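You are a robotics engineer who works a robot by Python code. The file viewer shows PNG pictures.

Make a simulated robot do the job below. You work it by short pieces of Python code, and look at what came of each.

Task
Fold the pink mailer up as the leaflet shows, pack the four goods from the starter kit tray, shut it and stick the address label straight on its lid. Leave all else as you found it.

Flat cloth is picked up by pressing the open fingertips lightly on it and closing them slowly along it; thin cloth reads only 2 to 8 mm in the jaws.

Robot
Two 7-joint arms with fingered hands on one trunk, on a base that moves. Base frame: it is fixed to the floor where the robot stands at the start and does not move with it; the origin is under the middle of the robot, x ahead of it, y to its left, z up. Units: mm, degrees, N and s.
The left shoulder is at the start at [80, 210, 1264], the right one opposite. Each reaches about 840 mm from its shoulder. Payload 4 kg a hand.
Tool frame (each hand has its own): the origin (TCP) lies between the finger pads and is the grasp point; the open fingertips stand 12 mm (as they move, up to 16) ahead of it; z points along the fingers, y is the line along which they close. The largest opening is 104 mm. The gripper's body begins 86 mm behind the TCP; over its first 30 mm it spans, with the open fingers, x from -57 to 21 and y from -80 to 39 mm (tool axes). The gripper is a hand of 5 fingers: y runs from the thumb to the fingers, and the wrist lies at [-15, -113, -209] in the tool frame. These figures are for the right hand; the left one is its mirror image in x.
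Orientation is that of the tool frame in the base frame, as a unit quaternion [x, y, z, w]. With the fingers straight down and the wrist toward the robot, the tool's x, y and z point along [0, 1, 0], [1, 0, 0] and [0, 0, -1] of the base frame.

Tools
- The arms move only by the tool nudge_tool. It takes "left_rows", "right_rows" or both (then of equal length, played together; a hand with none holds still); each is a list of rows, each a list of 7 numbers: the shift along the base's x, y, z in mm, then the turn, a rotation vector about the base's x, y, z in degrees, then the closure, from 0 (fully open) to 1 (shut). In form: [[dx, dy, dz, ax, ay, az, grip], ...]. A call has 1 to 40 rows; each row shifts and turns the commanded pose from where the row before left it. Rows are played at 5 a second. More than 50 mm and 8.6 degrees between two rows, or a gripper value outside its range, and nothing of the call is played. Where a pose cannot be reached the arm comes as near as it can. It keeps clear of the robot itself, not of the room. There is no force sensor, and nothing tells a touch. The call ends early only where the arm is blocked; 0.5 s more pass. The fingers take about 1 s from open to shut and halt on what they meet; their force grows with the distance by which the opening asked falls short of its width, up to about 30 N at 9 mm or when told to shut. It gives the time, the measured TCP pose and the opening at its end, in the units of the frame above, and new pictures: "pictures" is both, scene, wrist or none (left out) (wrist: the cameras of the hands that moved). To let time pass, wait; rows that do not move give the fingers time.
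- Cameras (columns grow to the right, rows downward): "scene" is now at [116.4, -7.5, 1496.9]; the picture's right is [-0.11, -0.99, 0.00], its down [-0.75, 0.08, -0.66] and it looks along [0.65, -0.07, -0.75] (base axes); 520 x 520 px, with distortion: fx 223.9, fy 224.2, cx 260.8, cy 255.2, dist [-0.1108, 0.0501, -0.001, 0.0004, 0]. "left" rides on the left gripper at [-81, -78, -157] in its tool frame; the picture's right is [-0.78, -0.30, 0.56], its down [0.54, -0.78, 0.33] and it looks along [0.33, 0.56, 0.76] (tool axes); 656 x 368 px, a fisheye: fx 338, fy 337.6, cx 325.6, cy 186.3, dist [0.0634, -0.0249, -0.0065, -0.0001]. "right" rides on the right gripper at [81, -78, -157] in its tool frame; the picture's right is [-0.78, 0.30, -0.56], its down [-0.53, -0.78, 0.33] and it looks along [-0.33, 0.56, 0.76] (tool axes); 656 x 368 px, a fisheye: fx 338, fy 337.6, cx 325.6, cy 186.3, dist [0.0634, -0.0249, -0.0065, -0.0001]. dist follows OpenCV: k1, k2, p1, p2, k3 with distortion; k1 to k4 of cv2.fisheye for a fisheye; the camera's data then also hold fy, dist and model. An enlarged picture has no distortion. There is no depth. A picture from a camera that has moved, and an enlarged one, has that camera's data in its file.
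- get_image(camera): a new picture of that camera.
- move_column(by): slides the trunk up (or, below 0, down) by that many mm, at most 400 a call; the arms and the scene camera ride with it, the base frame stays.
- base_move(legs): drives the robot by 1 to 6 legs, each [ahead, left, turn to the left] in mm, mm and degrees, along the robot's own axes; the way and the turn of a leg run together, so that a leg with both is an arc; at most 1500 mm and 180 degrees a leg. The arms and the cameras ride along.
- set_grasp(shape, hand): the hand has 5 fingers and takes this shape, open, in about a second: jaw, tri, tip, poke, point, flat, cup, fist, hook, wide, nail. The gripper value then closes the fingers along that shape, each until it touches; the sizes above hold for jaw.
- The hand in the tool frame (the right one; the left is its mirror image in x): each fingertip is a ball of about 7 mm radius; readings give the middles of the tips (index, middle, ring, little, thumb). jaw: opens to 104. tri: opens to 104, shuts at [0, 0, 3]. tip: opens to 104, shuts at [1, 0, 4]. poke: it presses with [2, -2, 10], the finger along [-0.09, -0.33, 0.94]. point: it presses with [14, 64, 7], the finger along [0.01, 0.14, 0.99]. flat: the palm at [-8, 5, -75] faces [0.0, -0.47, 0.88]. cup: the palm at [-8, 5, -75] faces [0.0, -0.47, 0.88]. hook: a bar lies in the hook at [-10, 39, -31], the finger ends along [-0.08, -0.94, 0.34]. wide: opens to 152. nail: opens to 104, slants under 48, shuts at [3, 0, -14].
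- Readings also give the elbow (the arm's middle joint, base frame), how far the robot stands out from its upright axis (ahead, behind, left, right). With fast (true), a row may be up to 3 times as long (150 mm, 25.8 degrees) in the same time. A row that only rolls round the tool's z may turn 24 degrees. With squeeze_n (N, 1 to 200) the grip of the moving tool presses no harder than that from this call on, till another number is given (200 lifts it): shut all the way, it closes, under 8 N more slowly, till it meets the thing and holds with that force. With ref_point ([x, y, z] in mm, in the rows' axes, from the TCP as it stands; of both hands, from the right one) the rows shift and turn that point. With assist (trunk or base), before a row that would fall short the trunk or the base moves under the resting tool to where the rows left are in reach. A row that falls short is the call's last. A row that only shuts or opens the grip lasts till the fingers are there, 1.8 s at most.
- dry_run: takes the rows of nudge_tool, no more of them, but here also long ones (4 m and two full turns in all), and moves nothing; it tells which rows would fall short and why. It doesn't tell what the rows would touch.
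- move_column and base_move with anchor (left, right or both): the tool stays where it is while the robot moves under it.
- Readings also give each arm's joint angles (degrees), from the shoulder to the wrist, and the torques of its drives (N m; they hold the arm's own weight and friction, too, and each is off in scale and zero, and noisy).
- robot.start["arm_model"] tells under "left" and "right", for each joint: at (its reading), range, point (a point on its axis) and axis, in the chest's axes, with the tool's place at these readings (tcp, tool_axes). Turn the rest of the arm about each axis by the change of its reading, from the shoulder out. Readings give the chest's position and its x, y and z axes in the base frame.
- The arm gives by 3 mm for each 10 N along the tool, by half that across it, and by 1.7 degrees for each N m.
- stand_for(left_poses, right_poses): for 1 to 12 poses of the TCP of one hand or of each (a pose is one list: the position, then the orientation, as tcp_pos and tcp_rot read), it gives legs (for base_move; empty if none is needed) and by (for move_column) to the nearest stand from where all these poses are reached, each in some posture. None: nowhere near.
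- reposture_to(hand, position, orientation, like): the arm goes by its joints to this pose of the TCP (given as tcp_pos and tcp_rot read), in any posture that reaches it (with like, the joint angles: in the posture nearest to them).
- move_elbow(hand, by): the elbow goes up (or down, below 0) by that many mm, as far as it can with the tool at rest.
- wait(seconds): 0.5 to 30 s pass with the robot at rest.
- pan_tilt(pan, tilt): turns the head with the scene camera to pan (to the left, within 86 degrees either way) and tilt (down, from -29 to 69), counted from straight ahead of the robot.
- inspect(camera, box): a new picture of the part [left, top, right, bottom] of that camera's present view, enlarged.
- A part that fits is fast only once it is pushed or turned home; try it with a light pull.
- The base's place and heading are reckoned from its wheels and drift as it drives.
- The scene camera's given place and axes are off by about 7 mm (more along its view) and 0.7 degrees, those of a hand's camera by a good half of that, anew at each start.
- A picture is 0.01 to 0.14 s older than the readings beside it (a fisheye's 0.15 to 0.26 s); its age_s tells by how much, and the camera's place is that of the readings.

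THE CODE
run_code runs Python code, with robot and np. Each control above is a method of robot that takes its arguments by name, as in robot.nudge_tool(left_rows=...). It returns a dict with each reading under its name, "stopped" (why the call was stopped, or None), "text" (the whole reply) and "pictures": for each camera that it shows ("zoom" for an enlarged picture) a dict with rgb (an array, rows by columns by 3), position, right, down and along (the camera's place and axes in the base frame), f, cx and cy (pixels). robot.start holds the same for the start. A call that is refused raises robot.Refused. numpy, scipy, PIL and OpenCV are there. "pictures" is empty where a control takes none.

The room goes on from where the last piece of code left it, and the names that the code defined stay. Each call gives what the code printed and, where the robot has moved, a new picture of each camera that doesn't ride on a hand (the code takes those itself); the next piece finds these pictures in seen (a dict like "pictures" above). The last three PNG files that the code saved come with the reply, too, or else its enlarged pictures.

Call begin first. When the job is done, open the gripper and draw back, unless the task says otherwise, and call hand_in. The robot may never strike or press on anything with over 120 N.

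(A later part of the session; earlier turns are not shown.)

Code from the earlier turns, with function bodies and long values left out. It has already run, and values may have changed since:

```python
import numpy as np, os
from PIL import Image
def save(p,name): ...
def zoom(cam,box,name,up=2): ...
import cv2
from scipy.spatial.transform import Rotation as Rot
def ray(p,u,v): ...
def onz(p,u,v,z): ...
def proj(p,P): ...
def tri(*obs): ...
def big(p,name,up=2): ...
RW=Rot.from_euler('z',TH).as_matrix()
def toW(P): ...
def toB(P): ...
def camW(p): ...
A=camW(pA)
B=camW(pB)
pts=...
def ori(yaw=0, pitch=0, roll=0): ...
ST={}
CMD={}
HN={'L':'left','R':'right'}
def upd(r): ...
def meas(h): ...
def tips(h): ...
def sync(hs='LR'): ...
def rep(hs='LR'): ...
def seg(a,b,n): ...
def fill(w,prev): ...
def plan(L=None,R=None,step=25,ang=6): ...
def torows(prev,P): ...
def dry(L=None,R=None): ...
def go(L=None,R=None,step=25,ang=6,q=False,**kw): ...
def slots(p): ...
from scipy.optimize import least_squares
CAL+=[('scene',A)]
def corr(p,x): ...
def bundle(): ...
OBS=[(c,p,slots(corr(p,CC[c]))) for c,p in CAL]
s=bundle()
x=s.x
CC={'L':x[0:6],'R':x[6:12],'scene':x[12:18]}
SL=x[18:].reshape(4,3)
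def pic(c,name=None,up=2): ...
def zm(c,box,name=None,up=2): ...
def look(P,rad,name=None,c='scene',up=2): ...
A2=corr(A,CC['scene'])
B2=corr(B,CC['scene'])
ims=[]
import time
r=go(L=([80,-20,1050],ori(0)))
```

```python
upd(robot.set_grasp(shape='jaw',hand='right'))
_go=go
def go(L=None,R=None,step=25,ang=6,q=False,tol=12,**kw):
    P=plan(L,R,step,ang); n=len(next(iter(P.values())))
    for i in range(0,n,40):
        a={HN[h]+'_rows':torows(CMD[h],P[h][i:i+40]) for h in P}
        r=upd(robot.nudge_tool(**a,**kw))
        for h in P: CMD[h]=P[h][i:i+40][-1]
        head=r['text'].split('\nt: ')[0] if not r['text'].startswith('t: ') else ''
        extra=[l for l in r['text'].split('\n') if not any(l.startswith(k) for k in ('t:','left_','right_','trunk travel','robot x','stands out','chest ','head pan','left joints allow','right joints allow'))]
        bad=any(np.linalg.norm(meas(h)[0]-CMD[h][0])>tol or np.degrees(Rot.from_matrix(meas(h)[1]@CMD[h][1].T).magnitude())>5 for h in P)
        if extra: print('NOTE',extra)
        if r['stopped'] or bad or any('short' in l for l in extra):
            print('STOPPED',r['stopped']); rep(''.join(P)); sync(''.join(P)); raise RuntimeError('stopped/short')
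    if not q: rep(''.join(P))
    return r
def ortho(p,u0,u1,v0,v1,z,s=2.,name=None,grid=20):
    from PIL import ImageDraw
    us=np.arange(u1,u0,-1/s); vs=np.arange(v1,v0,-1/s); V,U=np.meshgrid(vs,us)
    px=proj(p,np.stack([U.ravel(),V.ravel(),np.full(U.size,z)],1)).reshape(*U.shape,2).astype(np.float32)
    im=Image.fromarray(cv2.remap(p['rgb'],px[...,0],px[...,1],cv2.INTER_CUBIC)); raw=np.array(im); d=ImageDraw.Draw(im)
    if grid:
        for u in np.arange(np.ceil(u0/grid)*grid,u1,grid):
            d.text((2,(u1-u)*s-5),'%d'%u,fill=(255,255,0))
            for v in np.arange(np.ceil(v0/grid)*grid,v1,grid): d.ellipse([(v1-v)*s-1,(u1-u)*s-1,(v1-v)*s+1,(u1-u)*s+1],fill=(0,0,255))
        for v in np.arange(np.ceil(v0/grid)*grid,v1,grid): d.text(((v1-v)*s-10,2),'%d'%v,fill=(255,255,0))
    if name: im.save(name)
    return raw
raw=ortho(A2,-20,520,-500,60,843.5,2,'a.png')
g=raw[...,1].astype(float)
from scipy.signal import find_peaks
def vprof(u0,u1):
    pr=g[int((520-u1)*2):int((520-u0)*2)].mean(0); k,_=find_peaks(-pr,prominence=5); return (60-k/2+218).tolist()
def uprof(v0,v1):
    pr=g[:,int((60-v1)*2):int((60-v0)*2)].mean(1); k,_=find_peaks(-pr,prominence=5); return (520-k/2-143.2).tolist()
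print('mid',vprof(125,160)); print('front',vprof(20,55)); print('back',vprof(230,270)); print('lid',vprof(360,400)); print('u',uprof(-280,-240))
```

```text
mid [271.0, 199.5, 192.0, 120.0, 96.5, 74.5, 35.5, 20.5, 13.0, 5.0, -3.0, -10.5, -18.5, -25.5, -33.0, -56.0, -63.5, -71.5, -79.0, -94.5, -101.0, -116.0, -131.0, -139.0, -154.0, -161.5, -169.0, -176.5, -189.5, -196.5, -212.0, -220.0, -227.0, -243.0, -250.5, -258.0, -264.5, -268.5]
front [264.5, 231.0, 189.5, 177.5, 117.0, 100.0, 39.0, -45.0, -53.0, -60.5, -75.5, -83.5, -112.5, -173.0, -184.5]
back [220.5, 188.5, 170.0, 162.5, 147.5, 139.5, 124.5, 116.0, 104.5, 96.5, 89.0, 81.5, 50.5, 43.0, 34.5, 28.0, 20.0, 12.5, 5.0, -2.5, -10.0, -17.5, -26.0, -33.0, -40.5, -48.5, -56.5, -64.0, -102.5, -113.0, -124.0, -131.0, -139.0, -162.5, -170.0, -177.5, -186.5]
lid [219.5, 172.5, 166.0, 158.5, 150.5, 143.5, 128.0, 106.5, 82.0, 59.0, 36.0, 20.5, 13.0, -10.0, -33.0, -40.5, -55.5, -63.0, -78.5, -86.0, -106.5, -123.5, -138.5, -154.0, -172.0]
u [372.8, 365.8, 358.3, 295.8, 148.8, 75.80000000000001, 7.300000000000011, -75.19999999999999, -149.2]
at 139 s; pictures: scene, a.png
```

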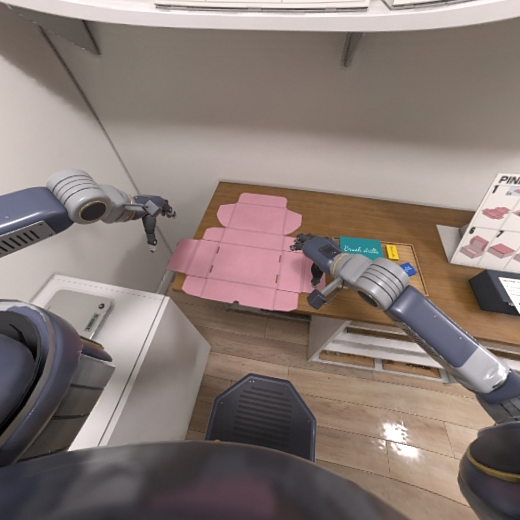

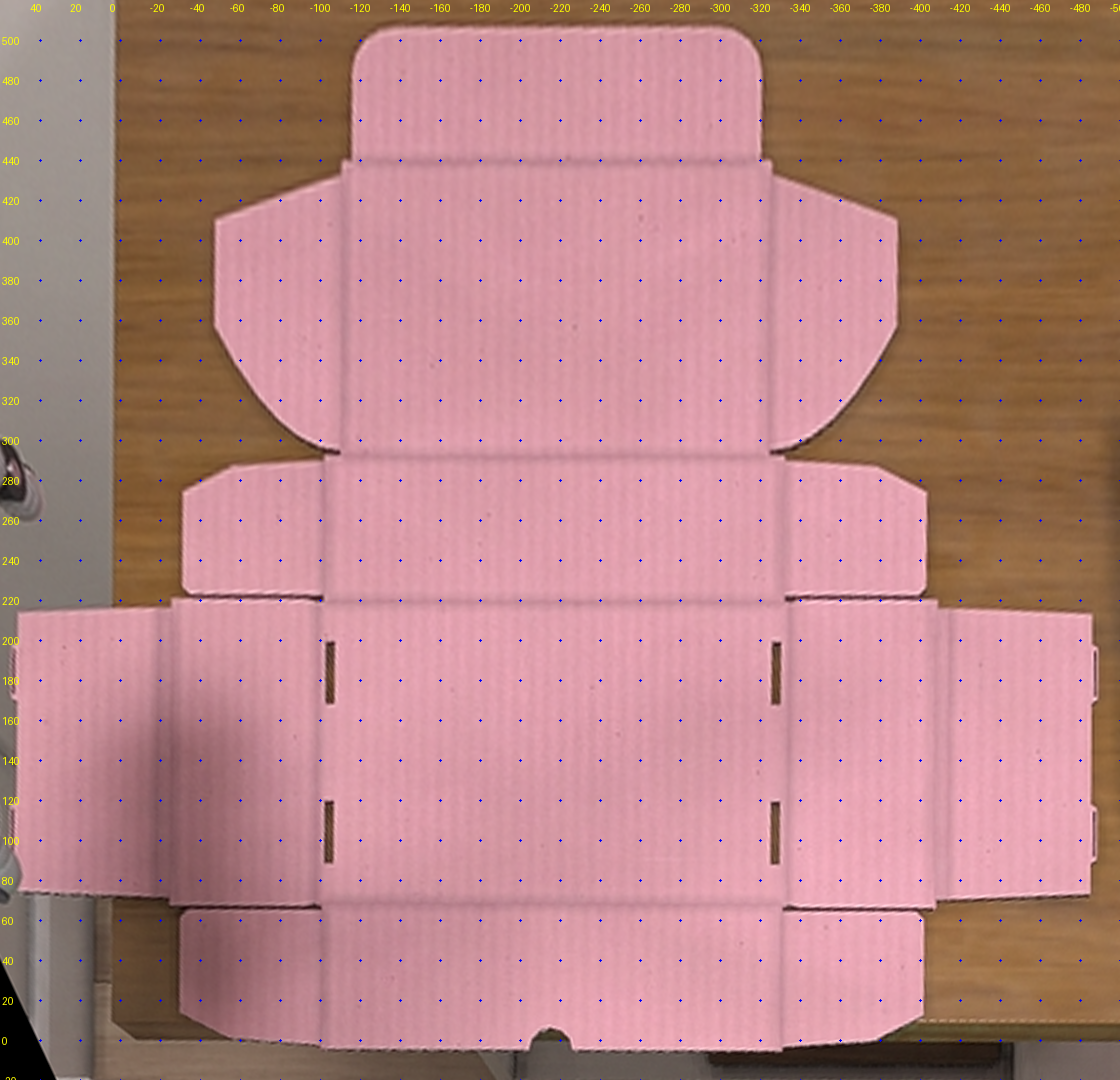

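```python
from PIL import ImageDraw
PAN={}
PAN['floor']=(None,None,None,[(-75.5,-118),(75.5,-118),(75.5,118),(-75.5,118)])
PAN['F']=('floor',(-75.5,0),(0,1),[(-75.5,-115),(-75.5,115),(-148.5,115),(-148.5,10),(-139,5),(-139,-5),(-148.5,-10),(-148.5,-115)])
PAN['B']=('floor',(75.5,0),(0,-1),[(75.5,-115),(75.5,115),(148.5,115),(148.5,-115)])
PAN['lid']=('B',(148.5,0),(0,-1),[(148.5,-106.5),(148.5,106.5),(295.5,106.5),(295.5,-106.5)])
PAN['T']=('lid',(295.5,0),(0,-1),[(295.5,-102.5),(343,-102.5),(357,-97),(363.5,-83),(363.5,83),(357,97),(343,102.5),(295.5,102.5)])
for s,n in((1,'L'),(-1,'R')):
    m=lambda L:[(a,b*s) for a,b in L]
    ear=[(79,114.7),(79,182),(82,185.5),(130,185.5),(143.5,162),(146.5,114.7)]
    PAN['eB'+n]=('B',(0,114.7*s),(s,0),m(ear)); PAN['eF'+n]=('F',(0,114.7*s),(s,0),m([(-a,b) for a,b in ear]))
    PAN['S'+n]=('floor',(0,118*s),(s,0),m([(-77,118),(77,118),(77,190.7),(-77,190.7)]))
    PAN['P'+n]=('S'+n,(0,190.7*s),(s,0),m([(-73,190.7),(73,190.7),(73,198),(-73,198)]))
    PAN['I'+n]=('P'+n,(0,198*s),(s,0),m([(-73,198),(73,198),(70,268),(53,268),(53,271.5),(27,271.5),(27,268),(-27,268),(-27,271.5),(-53,271.5),(-53,268),(-70,268)]))
    PAN['W'+n]=('lid',(0,106.5*s),(s,0),m([(151,106.5),(154,120),(163,135),(185,154),(213,170.5),(267,170.5),(288,106.5)]))
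BX={'u':143.5,'v':-216.5,'z':843.,'yaw':-0.2,'tx':0.,'ty':0.}; BX.update({k:0. for k in PAN if k!='floor'})
def boxT(b):
    T={}; M=np.eye(4); M[:3,:3]=Rot.from_euler('xyz',[b['tx'],b['ty'],b['yaw']],degrees=True).as_matrix(); M[:3,3]=[b['u'],b['v'],b['z']]; T['floor']=M
    for k,(par,pt,ax,_) in PAN.items():
        if par is None: continue
        H=np.eye(4); Rm=Rot.from_rotvec(np.radians(b[k])*np.array([*ax,0.])).as_matrix(); c=np.array([*pt,0.]); H[:3,:3]=Rm; H[:3,3]=c-Rm@c; T[k]=T[par]@H
    return T
def bp(k,a,b,h=0,**kw):
    return (boxT({**BX,**kw})[k]@np.array([a,b,h,1.]))[:3]
def polys(b):
    T=boxT(b); return {k:(np.c_[np.array(PAN[k][3],float),np.zeros(len(PAN[k][3])),np.ones(len(PAN[k][3]))]@T[k].T)[:,:3] for k in PAN}
def over(p,name,b=None,up=2,hands='',only=None):
    im=Image.fromarray(p['rgb']); im=im.resize((int(im.width*up),int(im.height*up)),Image.BICUBIC); d=ImageDraw.Draw(im)
    for k,P in polys(b or BX).items():
        if only and k not in only: continue
        for a,c in zip(P,np.roll(P,-1,0)):
            q=(proj(p,np.linspace(a,c,8))+.5)*up; d.line([tuple(x) for x in q],fill=(0,255,0),width=1)
    for h in hands:
        S=spheres(h,*meas(h))
        for s in S:
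            c=(proj(p,s[:3])[0]+.5)*up; r=s[3]*p['f']*up/((s[:3]-p['position'])@p['along']); d.ellipse([c[0]-r,c[1]-r,c[0]+r,c[1]+r],outline=(255,255,0))
    im.save(name)
KN=np.array([[10,22,-75],[-10,27,-72],[-28,22,-73],[-45,12,-78],[3,-42,-108.]]); FL=[88,94,90,74,122]
def handlocal(h,tp=None):
    tp=np.array(ST[HN[h]+'_fingertips'] if tp is None else tp,float).copy()
    if h=='L': tp[:,0]*=-1
    S=[]
    for i in range(5):
        a,b=KN[i],tp[i]; ch=np.linalg.norm(b-a); sag=np.sqrt(max(FL[i]-ch,0)*ch*3/8); sag=min(sag,32)
        e=(b-a)/ch; n=np.array([0,e[2],-e[1]]) if i<4 else np.array([0,-e[2],e[1]]); n/=np.linalg.norm(n)
        for t in np.linspace(0,1,9): S.append([*(a+(b-a)*t+n*sag*4*t*(1-t)),7+(3 if i<4 else 9)*(1-t)])
    for x in(3,-18,-40):
        for t in(0,.33,.66,1): S.append([x,14-62*t,-82-42*t,18+4*t])
    for t in np.linspace(0,1,4): S.append([-15,-62-51*t,-142-67*t,36+12*t])
    S.append([85,-84,-166,28]); S.append([45,-84,-166,14])
    S=np.array(S,float)
    if h=='L': S[:,0]*=-1
    return S
def spheres(h,p,R,tp=None):
    S=handlocal(h,tp); return np.c_[p+S[:,:3]@R.T,S[:,3]]
NAMES=[f'{f}{j}' for f in('idx','mid','rng','lit','thb') for j in range(9)]+['palm']*12+['wrist']*4+['cam']*2
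def pdist(S,b,k,T=None):
    T=(T or boxT(b))[k]; q=(S[:,:3]-T[:3,3])@T[:3,:3]; pg=np.array(PAN[k][3],np.float32)
    d2=np.array([max(0,-cv2.pointPolygonTest(pg,(float(a),float(c)),True)) for a,c,_ in q])
    return np.hypot(d2,q[:,2])-S[:,3]-1
def clear(h,p,R,b=None,tp=None,lim=6,other=None):
    b={**BX,**(b or {})}; S=spheres(h,np.array(p,float),R,tp); T=boxT(b); out=[]
    for k in PAN:
        d=pdist(S,b,k,T); i=d.argmin()
        if d[i]<lim: out.append(f'{k}:{NAMES[i]}:{d[i]:.0f}')
    q=np.maximum(np.stack([10-S[:,0],S[:,1]-3,S[:,2]-841],1),0); d=np.linalg.norm(q,axis=1)-S[:,3]; i=d.argmin()
    if d[i]<lim: out.append(f'table:{NAMES[i]}:{d[i]:.0f}')
    q=np.maximum(np.stack([np.abs(S[:,0]-210)-115,np.abs(S[:,1]+662)-156,S[:,2]-878],1),0); d=np.linalg.norm(q,axis=1)-S[:,3]; i=d.argmin()
    if d[i]<lim+10: out.append(f'tray:{NAMES[i]}:{d[i]:.0f}')
    if other is not None:
        D=np.linalg.norm(S[:,None,:3]-other[None,:,:3],axis=2)-S[:,None,3]-other[None,:,3]; i,j=np.unravel_index(D.argmin(),D.shape)
        if D[i,j]<25: out.append(f'other:{NAMES[i]}-{NAMES[j]}:{D[i,j]:.0f}')
    return ' '.join(out)
def at(h,f,P,R,tp=None):
    # TCP position that puts fingertip f (0 index .. 4 thumb) at P
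    t=np.array((ST[HN[h]+'_fingertips'] if tp is None else tp)[f],float); return np.array(P,float)-R@t
go(L=([150,-130,930],ori(-80)))
p=look([100,-230,930],300); over(p,'a.png',hands='LR')
```

```text
L tcp [ 148.9 -130.3  931.1] err [-1.1 -0.3  1.1] [ 0.  -0.1  0.1] w 103.8 idx [ 153.3 -188.6  927.8] th [138.4 -72.1 929.4] J [54, 72, -93, 70, 109, -66, -71] elb [-136.  100. 1179.]
at 143 s; pictures: scene, a.png
```

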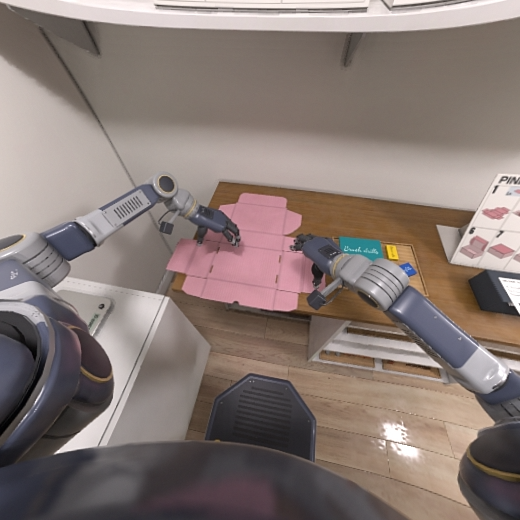

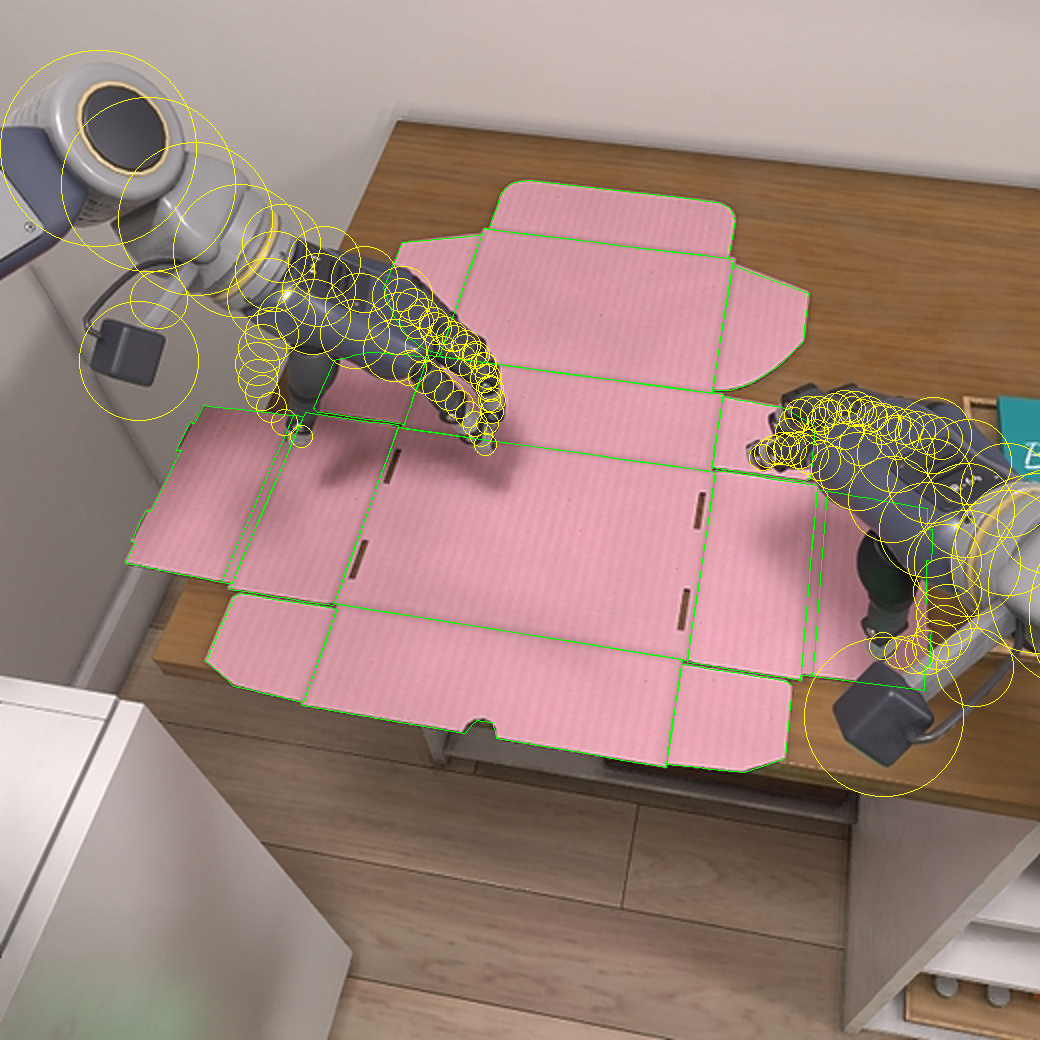

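```python
KN[4]=[2,-22,-92]; FL[4]=103
go(L=([150,-125,866],ori(-80)))
for z in np.arange(862,848,-2):
    go(L=([150,-125,z],None),q=True); upd(robot.wait(seconds=0.5))
    print(z,meas('L')[0],tips('L')[:,2],ST['left_fingertips'][1],ST['left_fingertips'][4],ST['left_joint torques'])
    if meas('L')[0][2]-z>3.2: break
```

```text
L tcp [ 149.6 -125.2  864.3] err [-0.4 -0.2 -1.7] [ 0.  -0.1  0.2] w 103.8 idx [ 154.1 -183.4  861. ] th [138.9 -66.9 862.6] J [52, 66, -96, 63, 109, -62, -79] elb [-134.   84. 1153.]
862 [ 148.8 -124.7  861.5] [858.2 857.9 861.7 880.4 859.8] [11.1, 58.5, 3.6] [-0.2, -59.2, 1.7] [-0.47, 14.86, 6.02, 0.0, 0.59, 0.29, -0.14]
860 [ 148.7 -124.8  859.9] [856.6 856.3 860.1 878.8 858.2] [11.1, 58.5, 3.6] [-0.2, -59.2, 1.7] [-0.15, 14.88, 6.59, 0.24, 0.66, 0.37, -0.09]
858 [ 148.7 -124.   858.3] [855.  854.7 858.5 877.2 856.6] [11.1, 58.5, 3.6] [-0.2, -59.2, 1.7] [-0.08, 14.97, 6.61, 0.32, 0.57, 0.42, -0.1]
856 [ 148.7 -124.2  856.8] [853.5 853.2 857.  875.7 855.1] [11.1, 58.5, 3.6] [-0.2, -59.2, 1.7] [-0.26, 15.0, 6.49, 0.08, 0.64, 0.35, -0.12]
854 [ 150.  -123.6  855.8] [852.5 852.2 856.  874.7 854.1] [11.1, 58.5, 3.6] [-0.2, -59.2, 1.7] [-0.05, 15.07, 6.61, 0.5, 0.58, 0.29, -0.06]
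852 [ 147.8 -124.5  854.3] [851.4 850.2 855.  873.7 852.1] [11.3, 58.4, 4.6] [-0.2, -59.2, 1.7] [-1.34, 12.0, 4.55, -0.27, 0.38, 0.13, -0.14]
850 [ 149.2 -126.5  853.3] [850.8 849.6 854.4 873.2 850.8] [11.3, 58.4, 4.6] [-0.2, -59.2, 1.7] [-2.55, 10.92, 3.3, 0.46, 0.24, 0.06, -0.17]
at 151 s; pictures: scene
```

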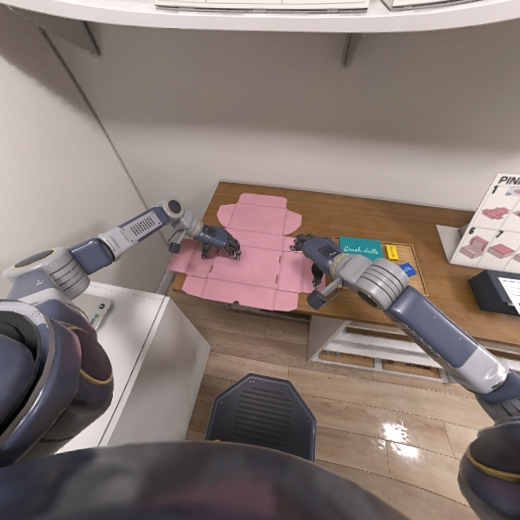

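```python
AM=robot.start['arm_model']
def fk(h,J):
    m=AM[HN[h]]; T=np.eye(4); P=[];Ax=[]
    for i in range(7):
        p=np.array(m['point'][i]);a=np.array(m['axis'][i]);a=a/np.linalg.norm(a)
        P.append(T[:3,:3]@p+T[:3,3]);Ax.append(T[:3,:3]@a)
        Rm=Rot.from_rotvec(np.radians(J[i]-m['at'][i])*a).as_matrix();H=np.eye(4);H[:3,:3]=Rm;H[:3,3]=p-Rm@p;T=T@H
    C=np.array(ST['chest axes']).T; c=np.array(ST['chest position'])
    w=lambda x: toW(c+C@x)
    return np.array([w(x) for x in P]),np.array([RW.T@C@a for a in Ax]),w(T[:3,:3]@np.array(m['tcp'])+T[:3,3]),RW.T@C@T[:3,:3]@np.array(m['tool_axes']).T
def tq(h,n=3):
    T=[]
    for i in range(n): upd(robot.wait(seconds=0.5)); T.append(ST[HN[h]+'_joint torques'])
    return np.mean(T,0)
def force(h,t0,t1=None,P=None):
    t1=tq(h) if t1 is None else t1
    Ps,Ax,tcp,_=fk(h,ST[HN[h]+'_joint angles']); P=tcp if P is None else P
    Jm=np.cross(Ax,P-Ps)/1000; w=np.array([1,1,1,1,3,3,3.])
    return np.linalg.lstsq(Jm*w[:,None],-(np.array(t1)-t0)*w,rcond=None)[0]
print(fk('L',ST['left_joint angles'])[2],meas('L')[0])
print('F on left',force('L',np.array([-0.2,15,6.55,0.25,0.6,0.35,-0.1])))
BX['z']=843.
RF=ori(30,55)
def arcF(a,r=58,v=-275): # thumb centre behind the front wall at angle a
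    return bp('F',-75.5-r,v-BX['v'],-9.5,F=a)
oL=spheres('L',*meas('L'))
way=[([-30,-275,826],0),([0,-275,829],0),([0,-275,846],10)]+[(arcF(a),a) for a in(20,45,70,90,110,130)]
for P,a in way: print(np.array(P),a,clear('R',at('R',4,P,RF),RF,{'F':a},other=oL))
dry(R=[(at('R',4,[-40,-300,930],RF),RF)]+[(at('R',4,P,RF),RF) for P,a in way])
```

```text
[ 147.2 -126.7  855.8] [ 149.2 -126.5  853.3]
F on left [0.2 3.5 9.9]
[ -30 -275  826] 0 
[   0 -275  829] 0 F:thb7:-3 table:thb8:3
[   0 -275  846] 10 F:thb7:-4 table:thb8:4
[  10.  -274.5  853.9] 20 F:thb7:-5 table:thb8:6
[  20.1 -274.6  877.3] 45 F:thb7:0
[  39.  -274.6  894.3] 70 F:thb8:2
[  58.3 -274.7  901. ] 90 F:thb8:2
[  78.7 -274.8  900.8] 110 F:thb8:2
[  97.8 -274.8  893.5] 130 F:thb8:2
DRY: every row is in reach
at 153 s; pictures: scene
```

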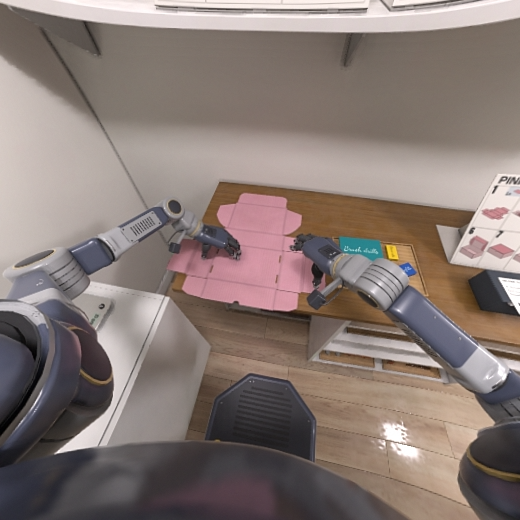

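```python
go(R=[(at('R',4,[-40,-300,930],RF),RF),(at('R',4,[-30,-275,828],RF),RF)])
go(R=(at('R',4,[-12,-275,828],RF),RF),step=10)
p=pic('R'); over(p,'a.png',hands='')
rep()
```

```text
R tcp [  -2.5 -256.6  877.3] err [-0.7  2.4 -0.6] [-0.   0.1  0.2] w 103.8 idx [  25.8 -233.4  923.7] th [ -30.7 -272.7  827.4] J [49, 24, -139, 86, -90, -59, 117] elb [-216. -673. 1000.]
R tcp [  15.1 -258.   878.1] err [-1.1  1.   0.2] [-0.   0.1  0.2] w 103.8 idx [  43.4 -234.8  924.5] th [ -13.1 -274.1  828.2] J [48, 24, -136, 85, -90, -57, 118] elb [-213. -675. 1002.]
L tcp [ 148.4 -127.2  853.8] err [-1.6 -2.2  3.8] [-0.7 -0.4  0.3] w 103.6 idx [ 153.  -185.4  851.3] th [137.6 -69.  851.3] J [51, 64, -96, 61, 108, -62, -81] elb [-133.   84. 1140.]
R tcp [  15.1 -258.2  878.3] err [-1.1  0.8  0.4] [-0.   0.1  0.2] w 103.8 idx [  43.4 -235.   924.7] th [ -13.1 -274.4  828.4] J [48, 24, -136, 85, -90, -57, 118] elb [-213. -675. 1002.]
at 157 s; pictures: scene, a.png
```

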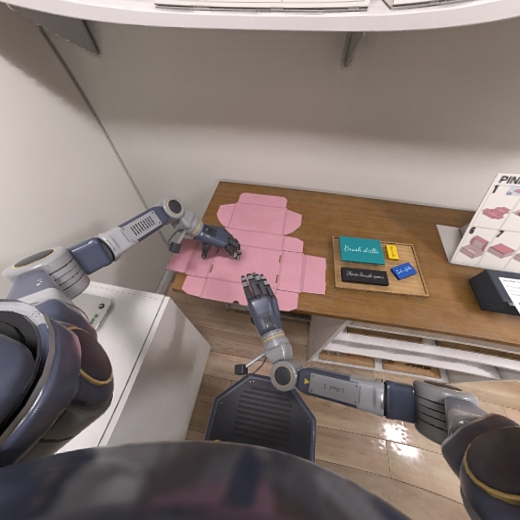

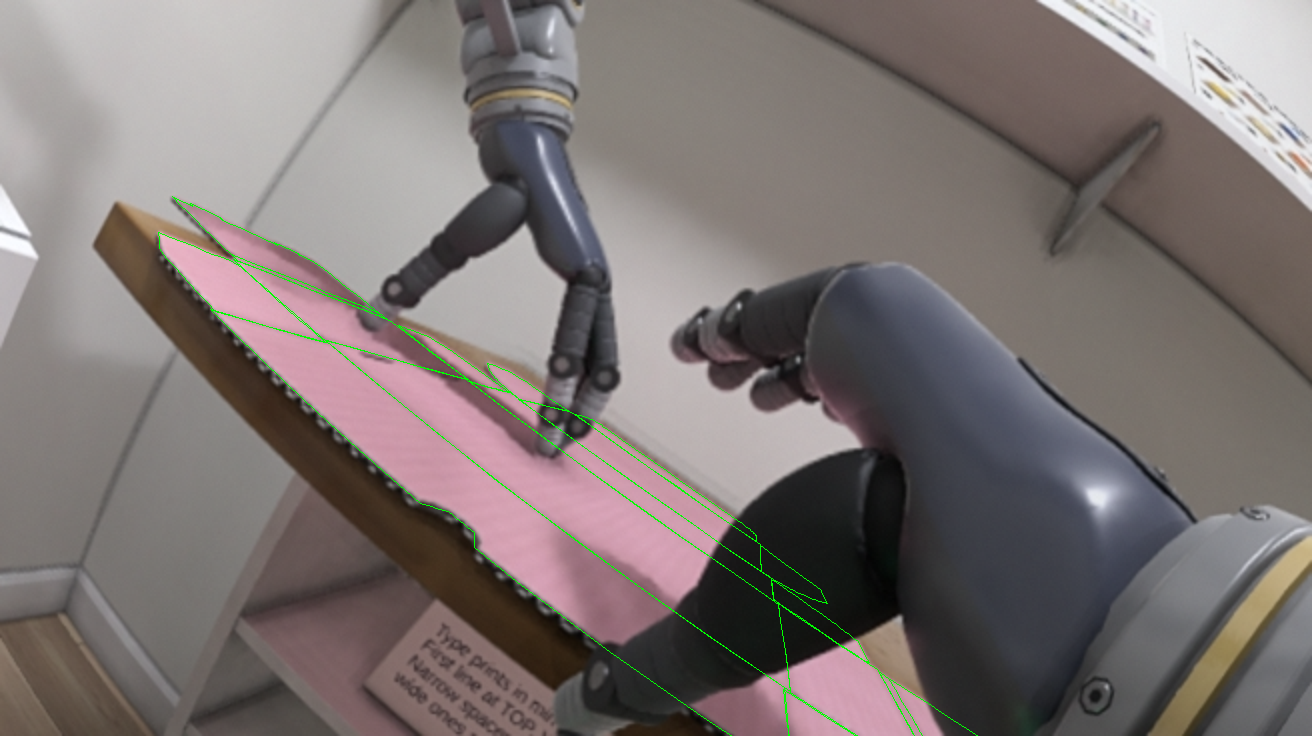

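```python
go(R=[(at('R',4,P,RF),RF) for P in ([0,-275,829],[1,-275,848],arcF(22),arcF(35),arcF(45))],step=5)
p=pic('R'); over(p,'a.png',{**BX,'F':45})
rep('L')
```

```text
R tcp [  47.5 -260.4  927.8] err [-0.7 -1.8  0.6] [-0.1  0.3  0.2] w 101.8 idx [  76.  -237.1  974. ] th [  20.1 -276.5  879.4] J [50, 26, -128, 93, -84, -48, 109] elb [-215. -683. 1004.]
L tcp [ 150.6 -126.6  856.5] err [ 0.6 -1.6  6.5] [-0.9 -0.8  0.6] w 104.1 idx [ 155.6 -184.8  854.2] th [139.6 -68.  853.9] J [52, 64, -95, 61, 108, -62, -81] elb [-135.   81. 1138.]
at 161 s; pictures: scene, a.png
```

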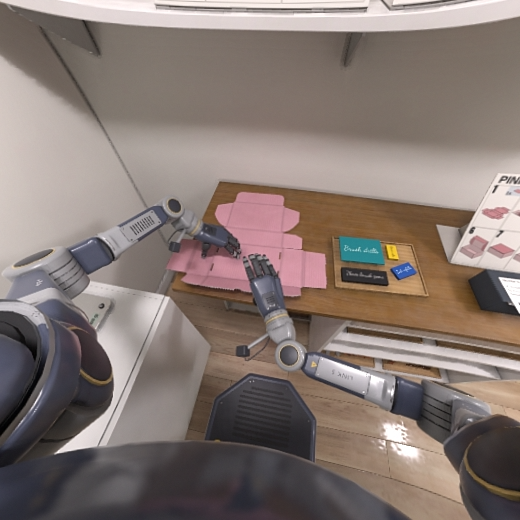

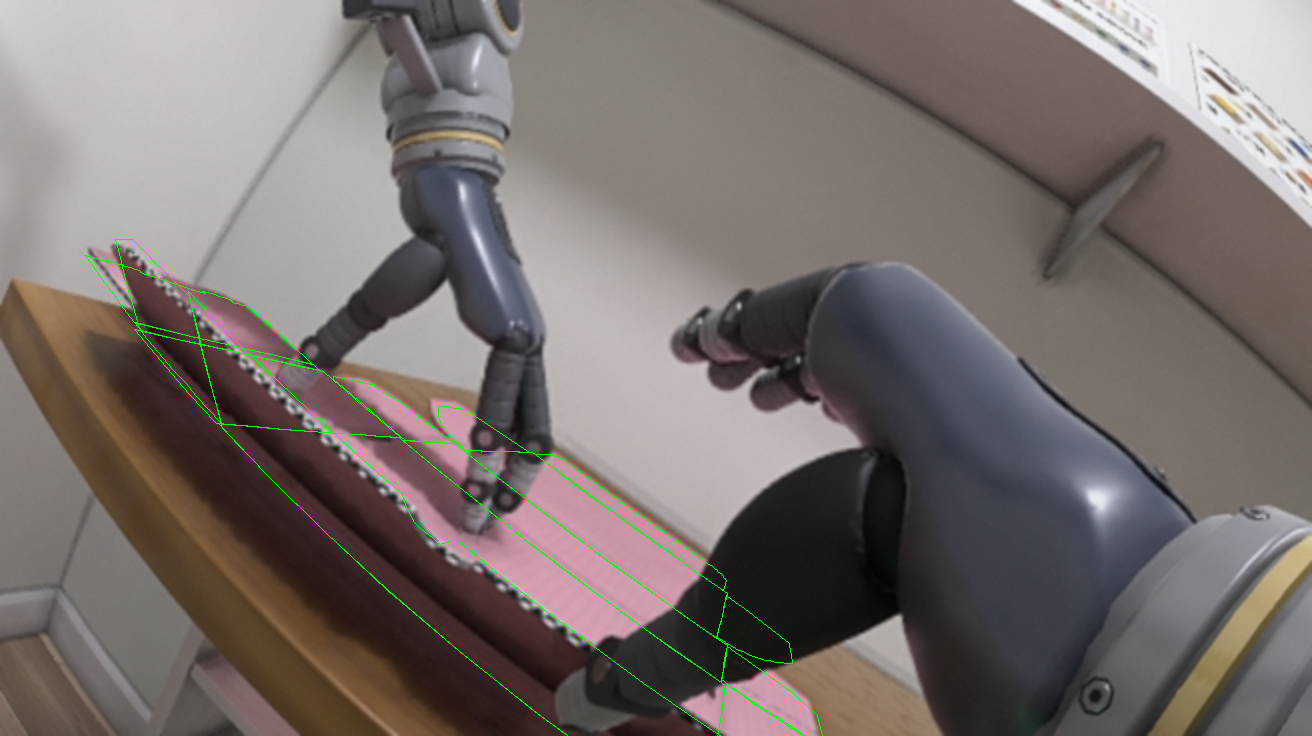

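```python
p=look([150,-220,860],290); over(p,'a.png',{**BX,'F':45})
p2=pic('L'); over(p2,'b.png',{**BX,'F':45})
print('F on left',force('L',np.array([-0.2,15,6.55,0.25,0.6,0.35,-0.1])))
print(ST['right_fingertips'],ST['left_fingertips'])
```

```text
F on left [ 4.8  0.8 11.2]
[[5.8, 58.7, 2.9], [-10.6, 59.2, 4.6], [-28.2, 58.9, 0.6], [-43.5, 57.0, -19.2], [0.6, -58.7, 0.9]] [[-5.9, 58.1, 3.3], [11.4, 59.1, 3.6], [27.5, 59.2, -0.1], [42.9, 57.1, -18.8], [-0.2, -56.4, 2.3]]
at 165 s; pictures: scene, a.png, b.png
```

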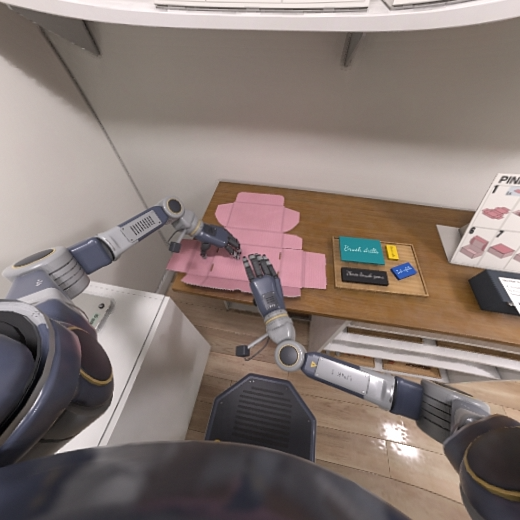

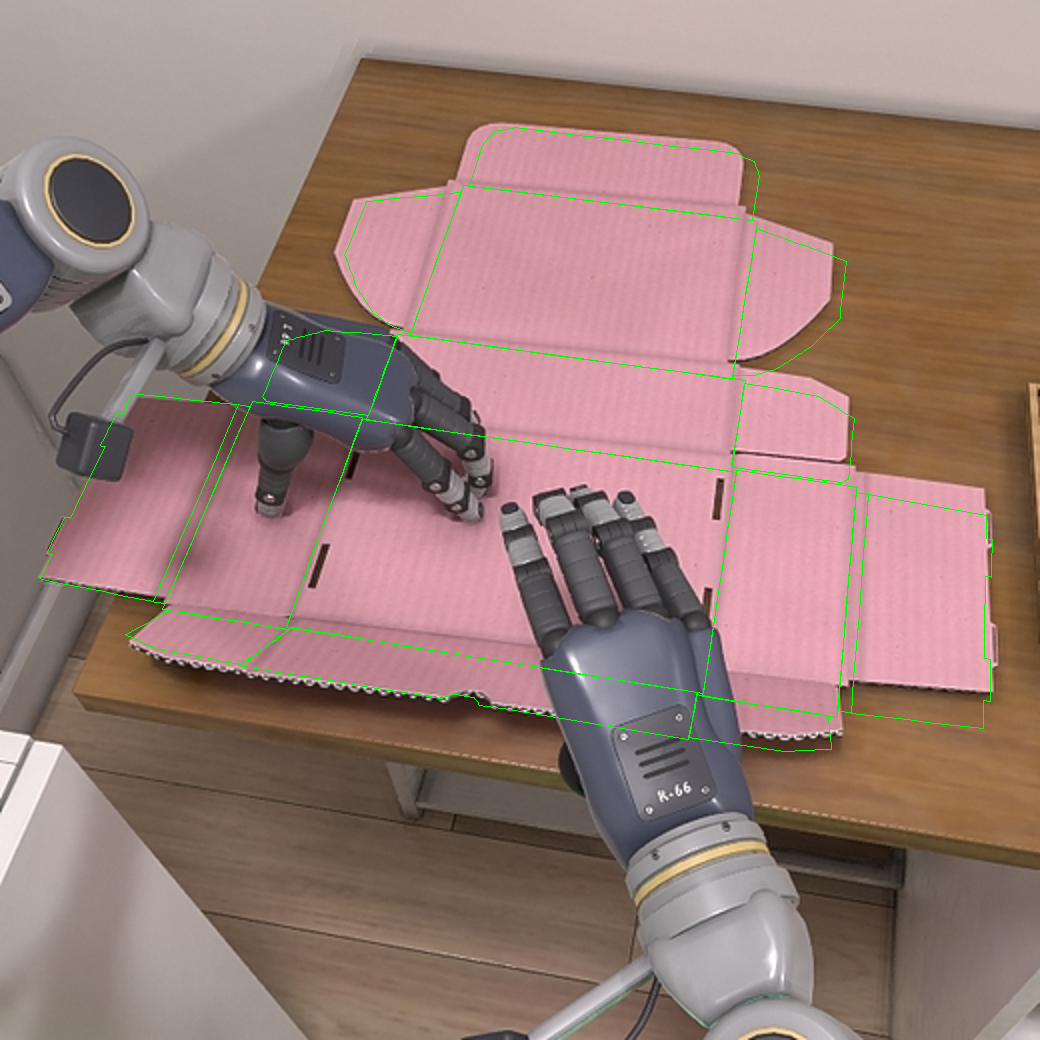

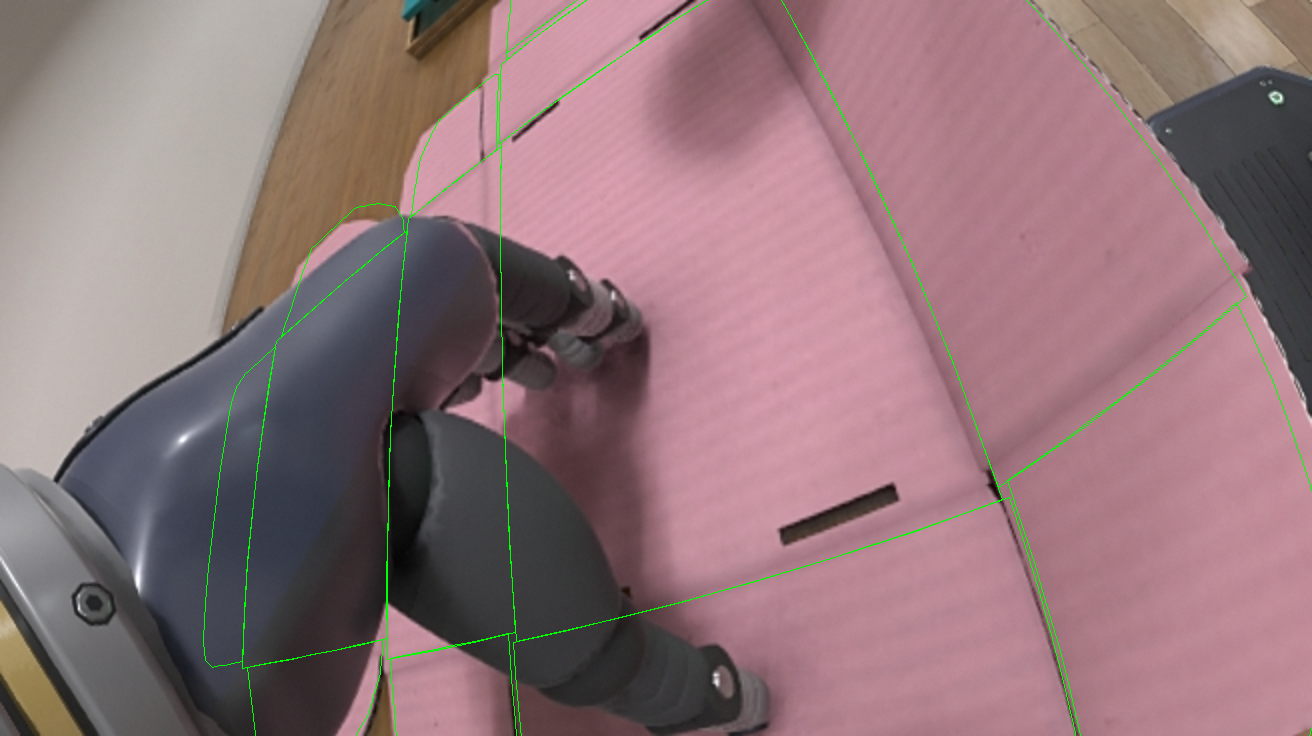

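```python
def fit(obs,free,b=None,up=2,store=True,prior=None):
    b=dict(b or BX)
    def res(x):
        T=boxT({**b,**dict(zip(free,x))}); r=[]
        for p,k,a,c,u,v in obs: r+=list(proj(p,(T[k]@np.array([a,c,0.5,1.]))[:3])[0]-(np.array([u,v])/up-.5))
        return np.r_[r,(x-np.array([b[k] for k in free]))*0.01]
    s=least_squares(res,[b[k] for k in free]); b.update(zip(free,map(float,s.x)))
    print({k:round(b[k],1) for k in free},'res',np.abs(res(s.x)).max().round(1))
    if store: BX.update(b)
    return b
def pinkness(p):
    im=p['rgb'].astype(float); r,g,b=im[...,0],im[...,1],im[...,2]
    return np.clip(np.minimum((r-g)/(r+20)/0.14,(b-g*0.92)/(g+20)/0.08),0,1)
def handmask(p,hands='LR',grow=6):
    m=np.zeros(p['rgb'].shape[:2],np.uint8)
    for h in hands:
        S=spheres(h,*meas(h)); Ps=fk(h,ST[HN[h]+'_joint angles'])[0]
        S=np.vstack([S,np.c_[np.linspace(Ps[5],Ps[3],8),np.full(8,50)]])
        for s in S:
            dz=(s[:3]-p['position'])@p['along']
            if dz<s[3]+5: continue
            c=proj(p,s[:3])[0]; cv2.circle(m,(int(c[0]),int(c[1])),int((s[3]+grow)*p['f']/dz),1,-1)
    return m>0
def sil(p,b,ss=2):
    H,Wd=p['rgb'].shape[:2]; m=np.zeros((H*ss,Wd*ss),np.uint8)
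    for k,P in polys(b).items():
        if p.get('model'): P=np.vstack([np.linspace(a,c,6)[:-1] for a,c in zip(P,np.roll(P,-1,0))])
        q=(proj(p,P)+.5)*ss-.5; cv2.fillPoly(m,[np.round(q*16).astype(np.int32)],255,shift=4)
    return cv2.resize(m,(Wd,H),interpolation=cv2.INTER_AREA)/255.
def auto(ps,free,b=None,store=True,sig=(8,3,1.2),hands='LR'):
    b=dict(b or BX); ps=ps if isinstance(ps,list) else [ps]
    D=[(p,pinkness(p),(~p.setdefault('hm',handmask(p,hands))).astype(float)) for p in ps]
    x=np.array([b[k] for k in free],float); x0=x.copy(); h=np.array([0.3 if k in('yaw','tx','ty') else 1. for k in free])
    for s in sig:
        def res(x):
            bb={**b,**dict(zip(free,x))}
            return np.concatenate([cv2.GaussianBlur((sil(p,bb)-pk)*w,(0,0),s)[::2,::2].ravel() for p,pk,w in D]+[(x-x0)*0.01])
        for it in range(5):
            r=res(x); J=np.stack([(res(x+np.eye(len(x))[i]*h[i])-r)/h[i] for i in range(len(x))],1)
            w=1/(1+(r/0.4)**2); dx=-np.linalg.solve((J.T*w)@J+1e-3*np.eye(len(x)),(J.T*w)@r); dx=np.clip(dx,-10*h,10*h); x=x+dx
            if np.abs(dx/h).max()<0.1: break
    b.update(zip(free,map(float,x))); print({k:round(b[k],1) for k in free})
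    if store: BX.update(b)
    return b
t=time.time(); auto(p,['u','v','z','yaw','ty','F','B'],{**BX,'F':40},store=False); print(time.time()-t)
t0R=tq('R')
go(R=[(at('R',4,[-15,-275,868],RF),RF),(at('R',4,[-45,-290,868],RF),RF)],step=10)
print('F on right before',force('R',tq('R'),t0R))
p=look([150,-220,860],290); auto(p,['u','v','yaw','F'],{**BX,'F':25}); over(p,'a.png')
p2=pic('R'); over(p2,'b.png')
```

```text
{'u': 150.1, 'v': -216.7, 'z': 848.6, 'yaw': 2.1, 'ty': 2.4, 'F': 34.6, 'B': 2.0}
1.7450850009918213
R tcp [ -15.2 -274.9  917.2] err [ 1.6 -1.1  1.5] [0.1 0.2 0.3] w 103.3 idx [  13.1 -251.8  963.6] th [ -42.7 -291.6  868.7] J [53, 30, -145, 97, -85, -63, 111] elb [-205. -698. 1017.]
F on right before [-2.2 -0.7 -1.6]
{'u': 150.9, 'v': -216.6, 'yaw': 2.0, 'F': 21.7}
at 174 s; pictures: scene, a.png, b.png
```

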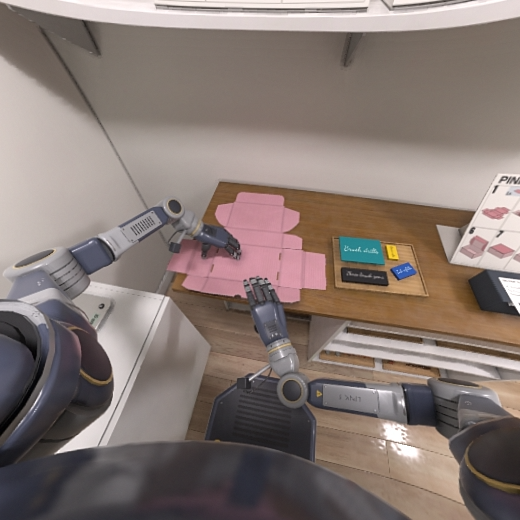

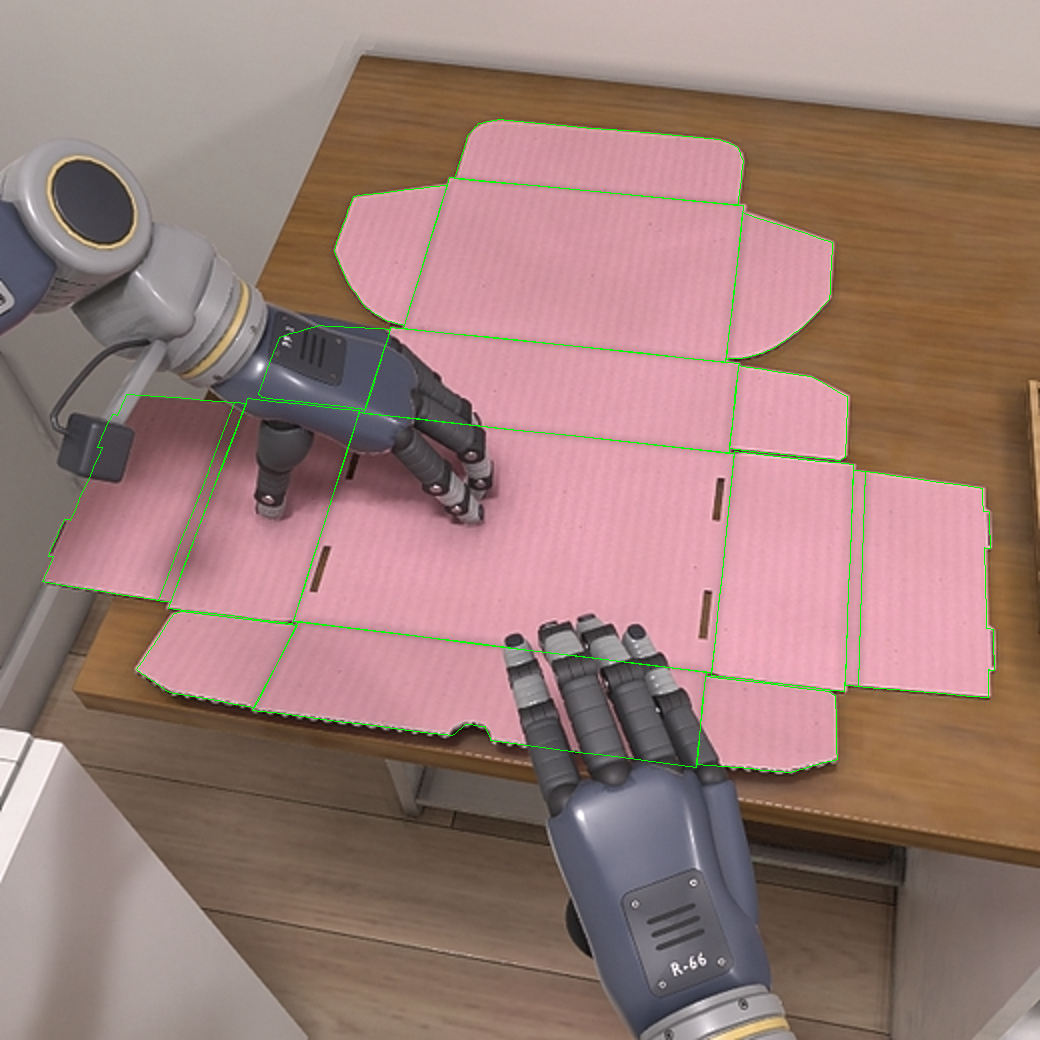

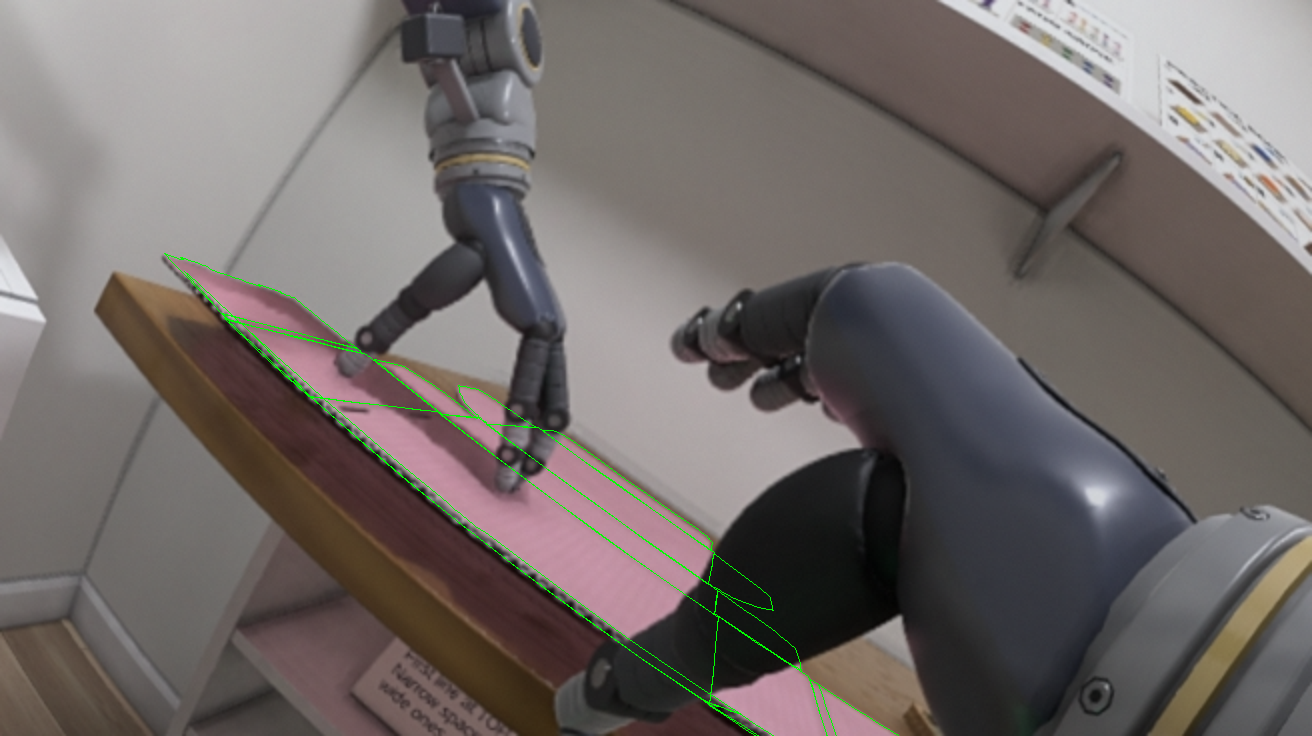

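```python
go(L=([150,-125,872],None),q=True); go(L=[([124,-150,868],ori(-86)),([124,-150,858],None)],q=True); t0L=tq('L')
go(L=([124,-150,849],None),step=3); print('F L',force('L',t0L))
p=look([150,-220,860],290); auto(p,['u','v','yaw','F'])
def arcF(a,r=62,v=-270,h=-9.5): return bp('F',-75.5-r,v-BX['v'],h,F=a)
oL=spheres('L',*meas('L')); RF=ori(20,55)
way=[(arcF(a,r),a) for a,r in((18,85),(22,70),(35,68),(50,66),(65,64),(80,62),(92,60),(102,60))]
for P,a in way: print(np.array(P),a,clear('R',at('R',4,P,RF),RF,{'F':a},other=oL))
dry(R=[(at('R',4,P,RF),RF) for P,a in way])
```

```text
L tcp [ 123.6 -149.9  851.5] err [-0.4  0.1  2.5] [-0.6 -0.3  0.1] w 97.9 idx [ 121.9 -208.3  848.8] th [119.6 -91.3 848.4] J [52, 64, -97, 67, 107, -62, -82] elb [-140.   79. 1138.]
F L [-1.   2.3  9.6]
{'u': 150.7, 'v': -216.8, 'yaw': 2.1, 'F': 22.0}
[  -6.5 -275.7  860.2] 18 
[   8.8 -275.1  860.4] 22 F:thb8:2
[  16.1 -274.9  874.2] 35 F:thb8:1
[  27.5 -274.4  887.5] 50 F:thb8:2
[  41.5 -273.9  897. ] 65 F:thb8:2
[  57.1 -273.4  902.4] 80 F:thb8:2
[  69.8 -272.9  903.3] 92 F:thb8:1
[  80.4 -272.6  903.7] 102 F:thb8:2
DRY: every row is in reach
at 180 s; pictures: scene, 206_zoom.png
```

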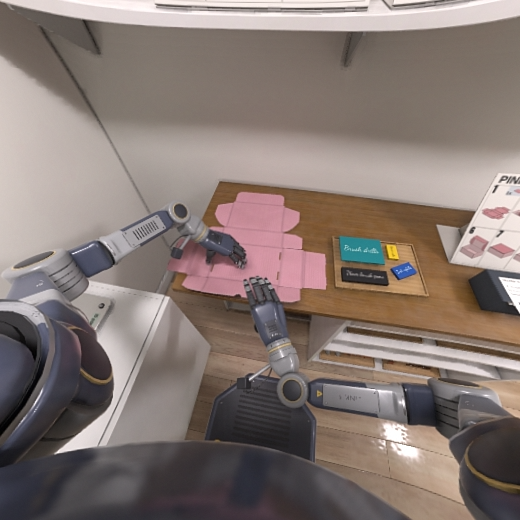

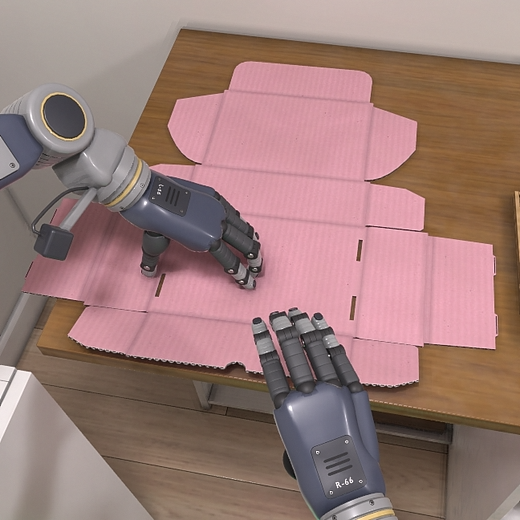

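```python
way=[[-20,-270,853],arcF(18,62,-260)]+[arcF(a,61,-260) for a in(25,35,45,55,65,75,85,95,103)]
go(R=[(at('R',4,P,RF),RF) for P in way],step=6)
p=look([150,-220,880],300); b=auto(p,['u','v','yaw','F'],{**BX,'F':100},store=False); over(p,'a.png',b)
print('F L',force('L',t0L))
go(R=[(at('R',4,arcF(a,61,-260),RF),RF) for a in (90,75,60)],step=6)
p=look([150,-220,880],300); p2=pic('L'); b=auto([p],['u','v','yaw','F'],{**b,'F':88}); over(p,'a.png');over(p2,'b.png')
```

```text
R tcp [ 109.2 -250.1  953.8] err [-2.   0.8  0.7] [ 0.1  0.4 -0. ] w 95.3 idx [ 141.3 -232.4 1000. ] th [  77.4 -261.7  905.4] J [29, 8, -87, 88, -88, -37, 95] elb [-272. -599.  970.]
{'u': 154.0, 'v': -218.0, 'yaw': 3.0, 'F': 100.0}
F L [ 2.5 -0.7  7.7]
R tcp [  65.7 -257.1  938.3] err [-0.9 -2.9 -0.7] [-0.  -0.   0.1] w 98.7 idx [  97.6 -239.3  984.7] th [  34.8 -269.1  888. ] J [46, 14, -118, 90, -85, -51, 100] elb [-248. -635.  977.]
{'u': 155.0, 'v': -217.7, 'yaw': 2.9, 'F': 88.0}
at 194 s; pictures: scene, a.png, b.png
```

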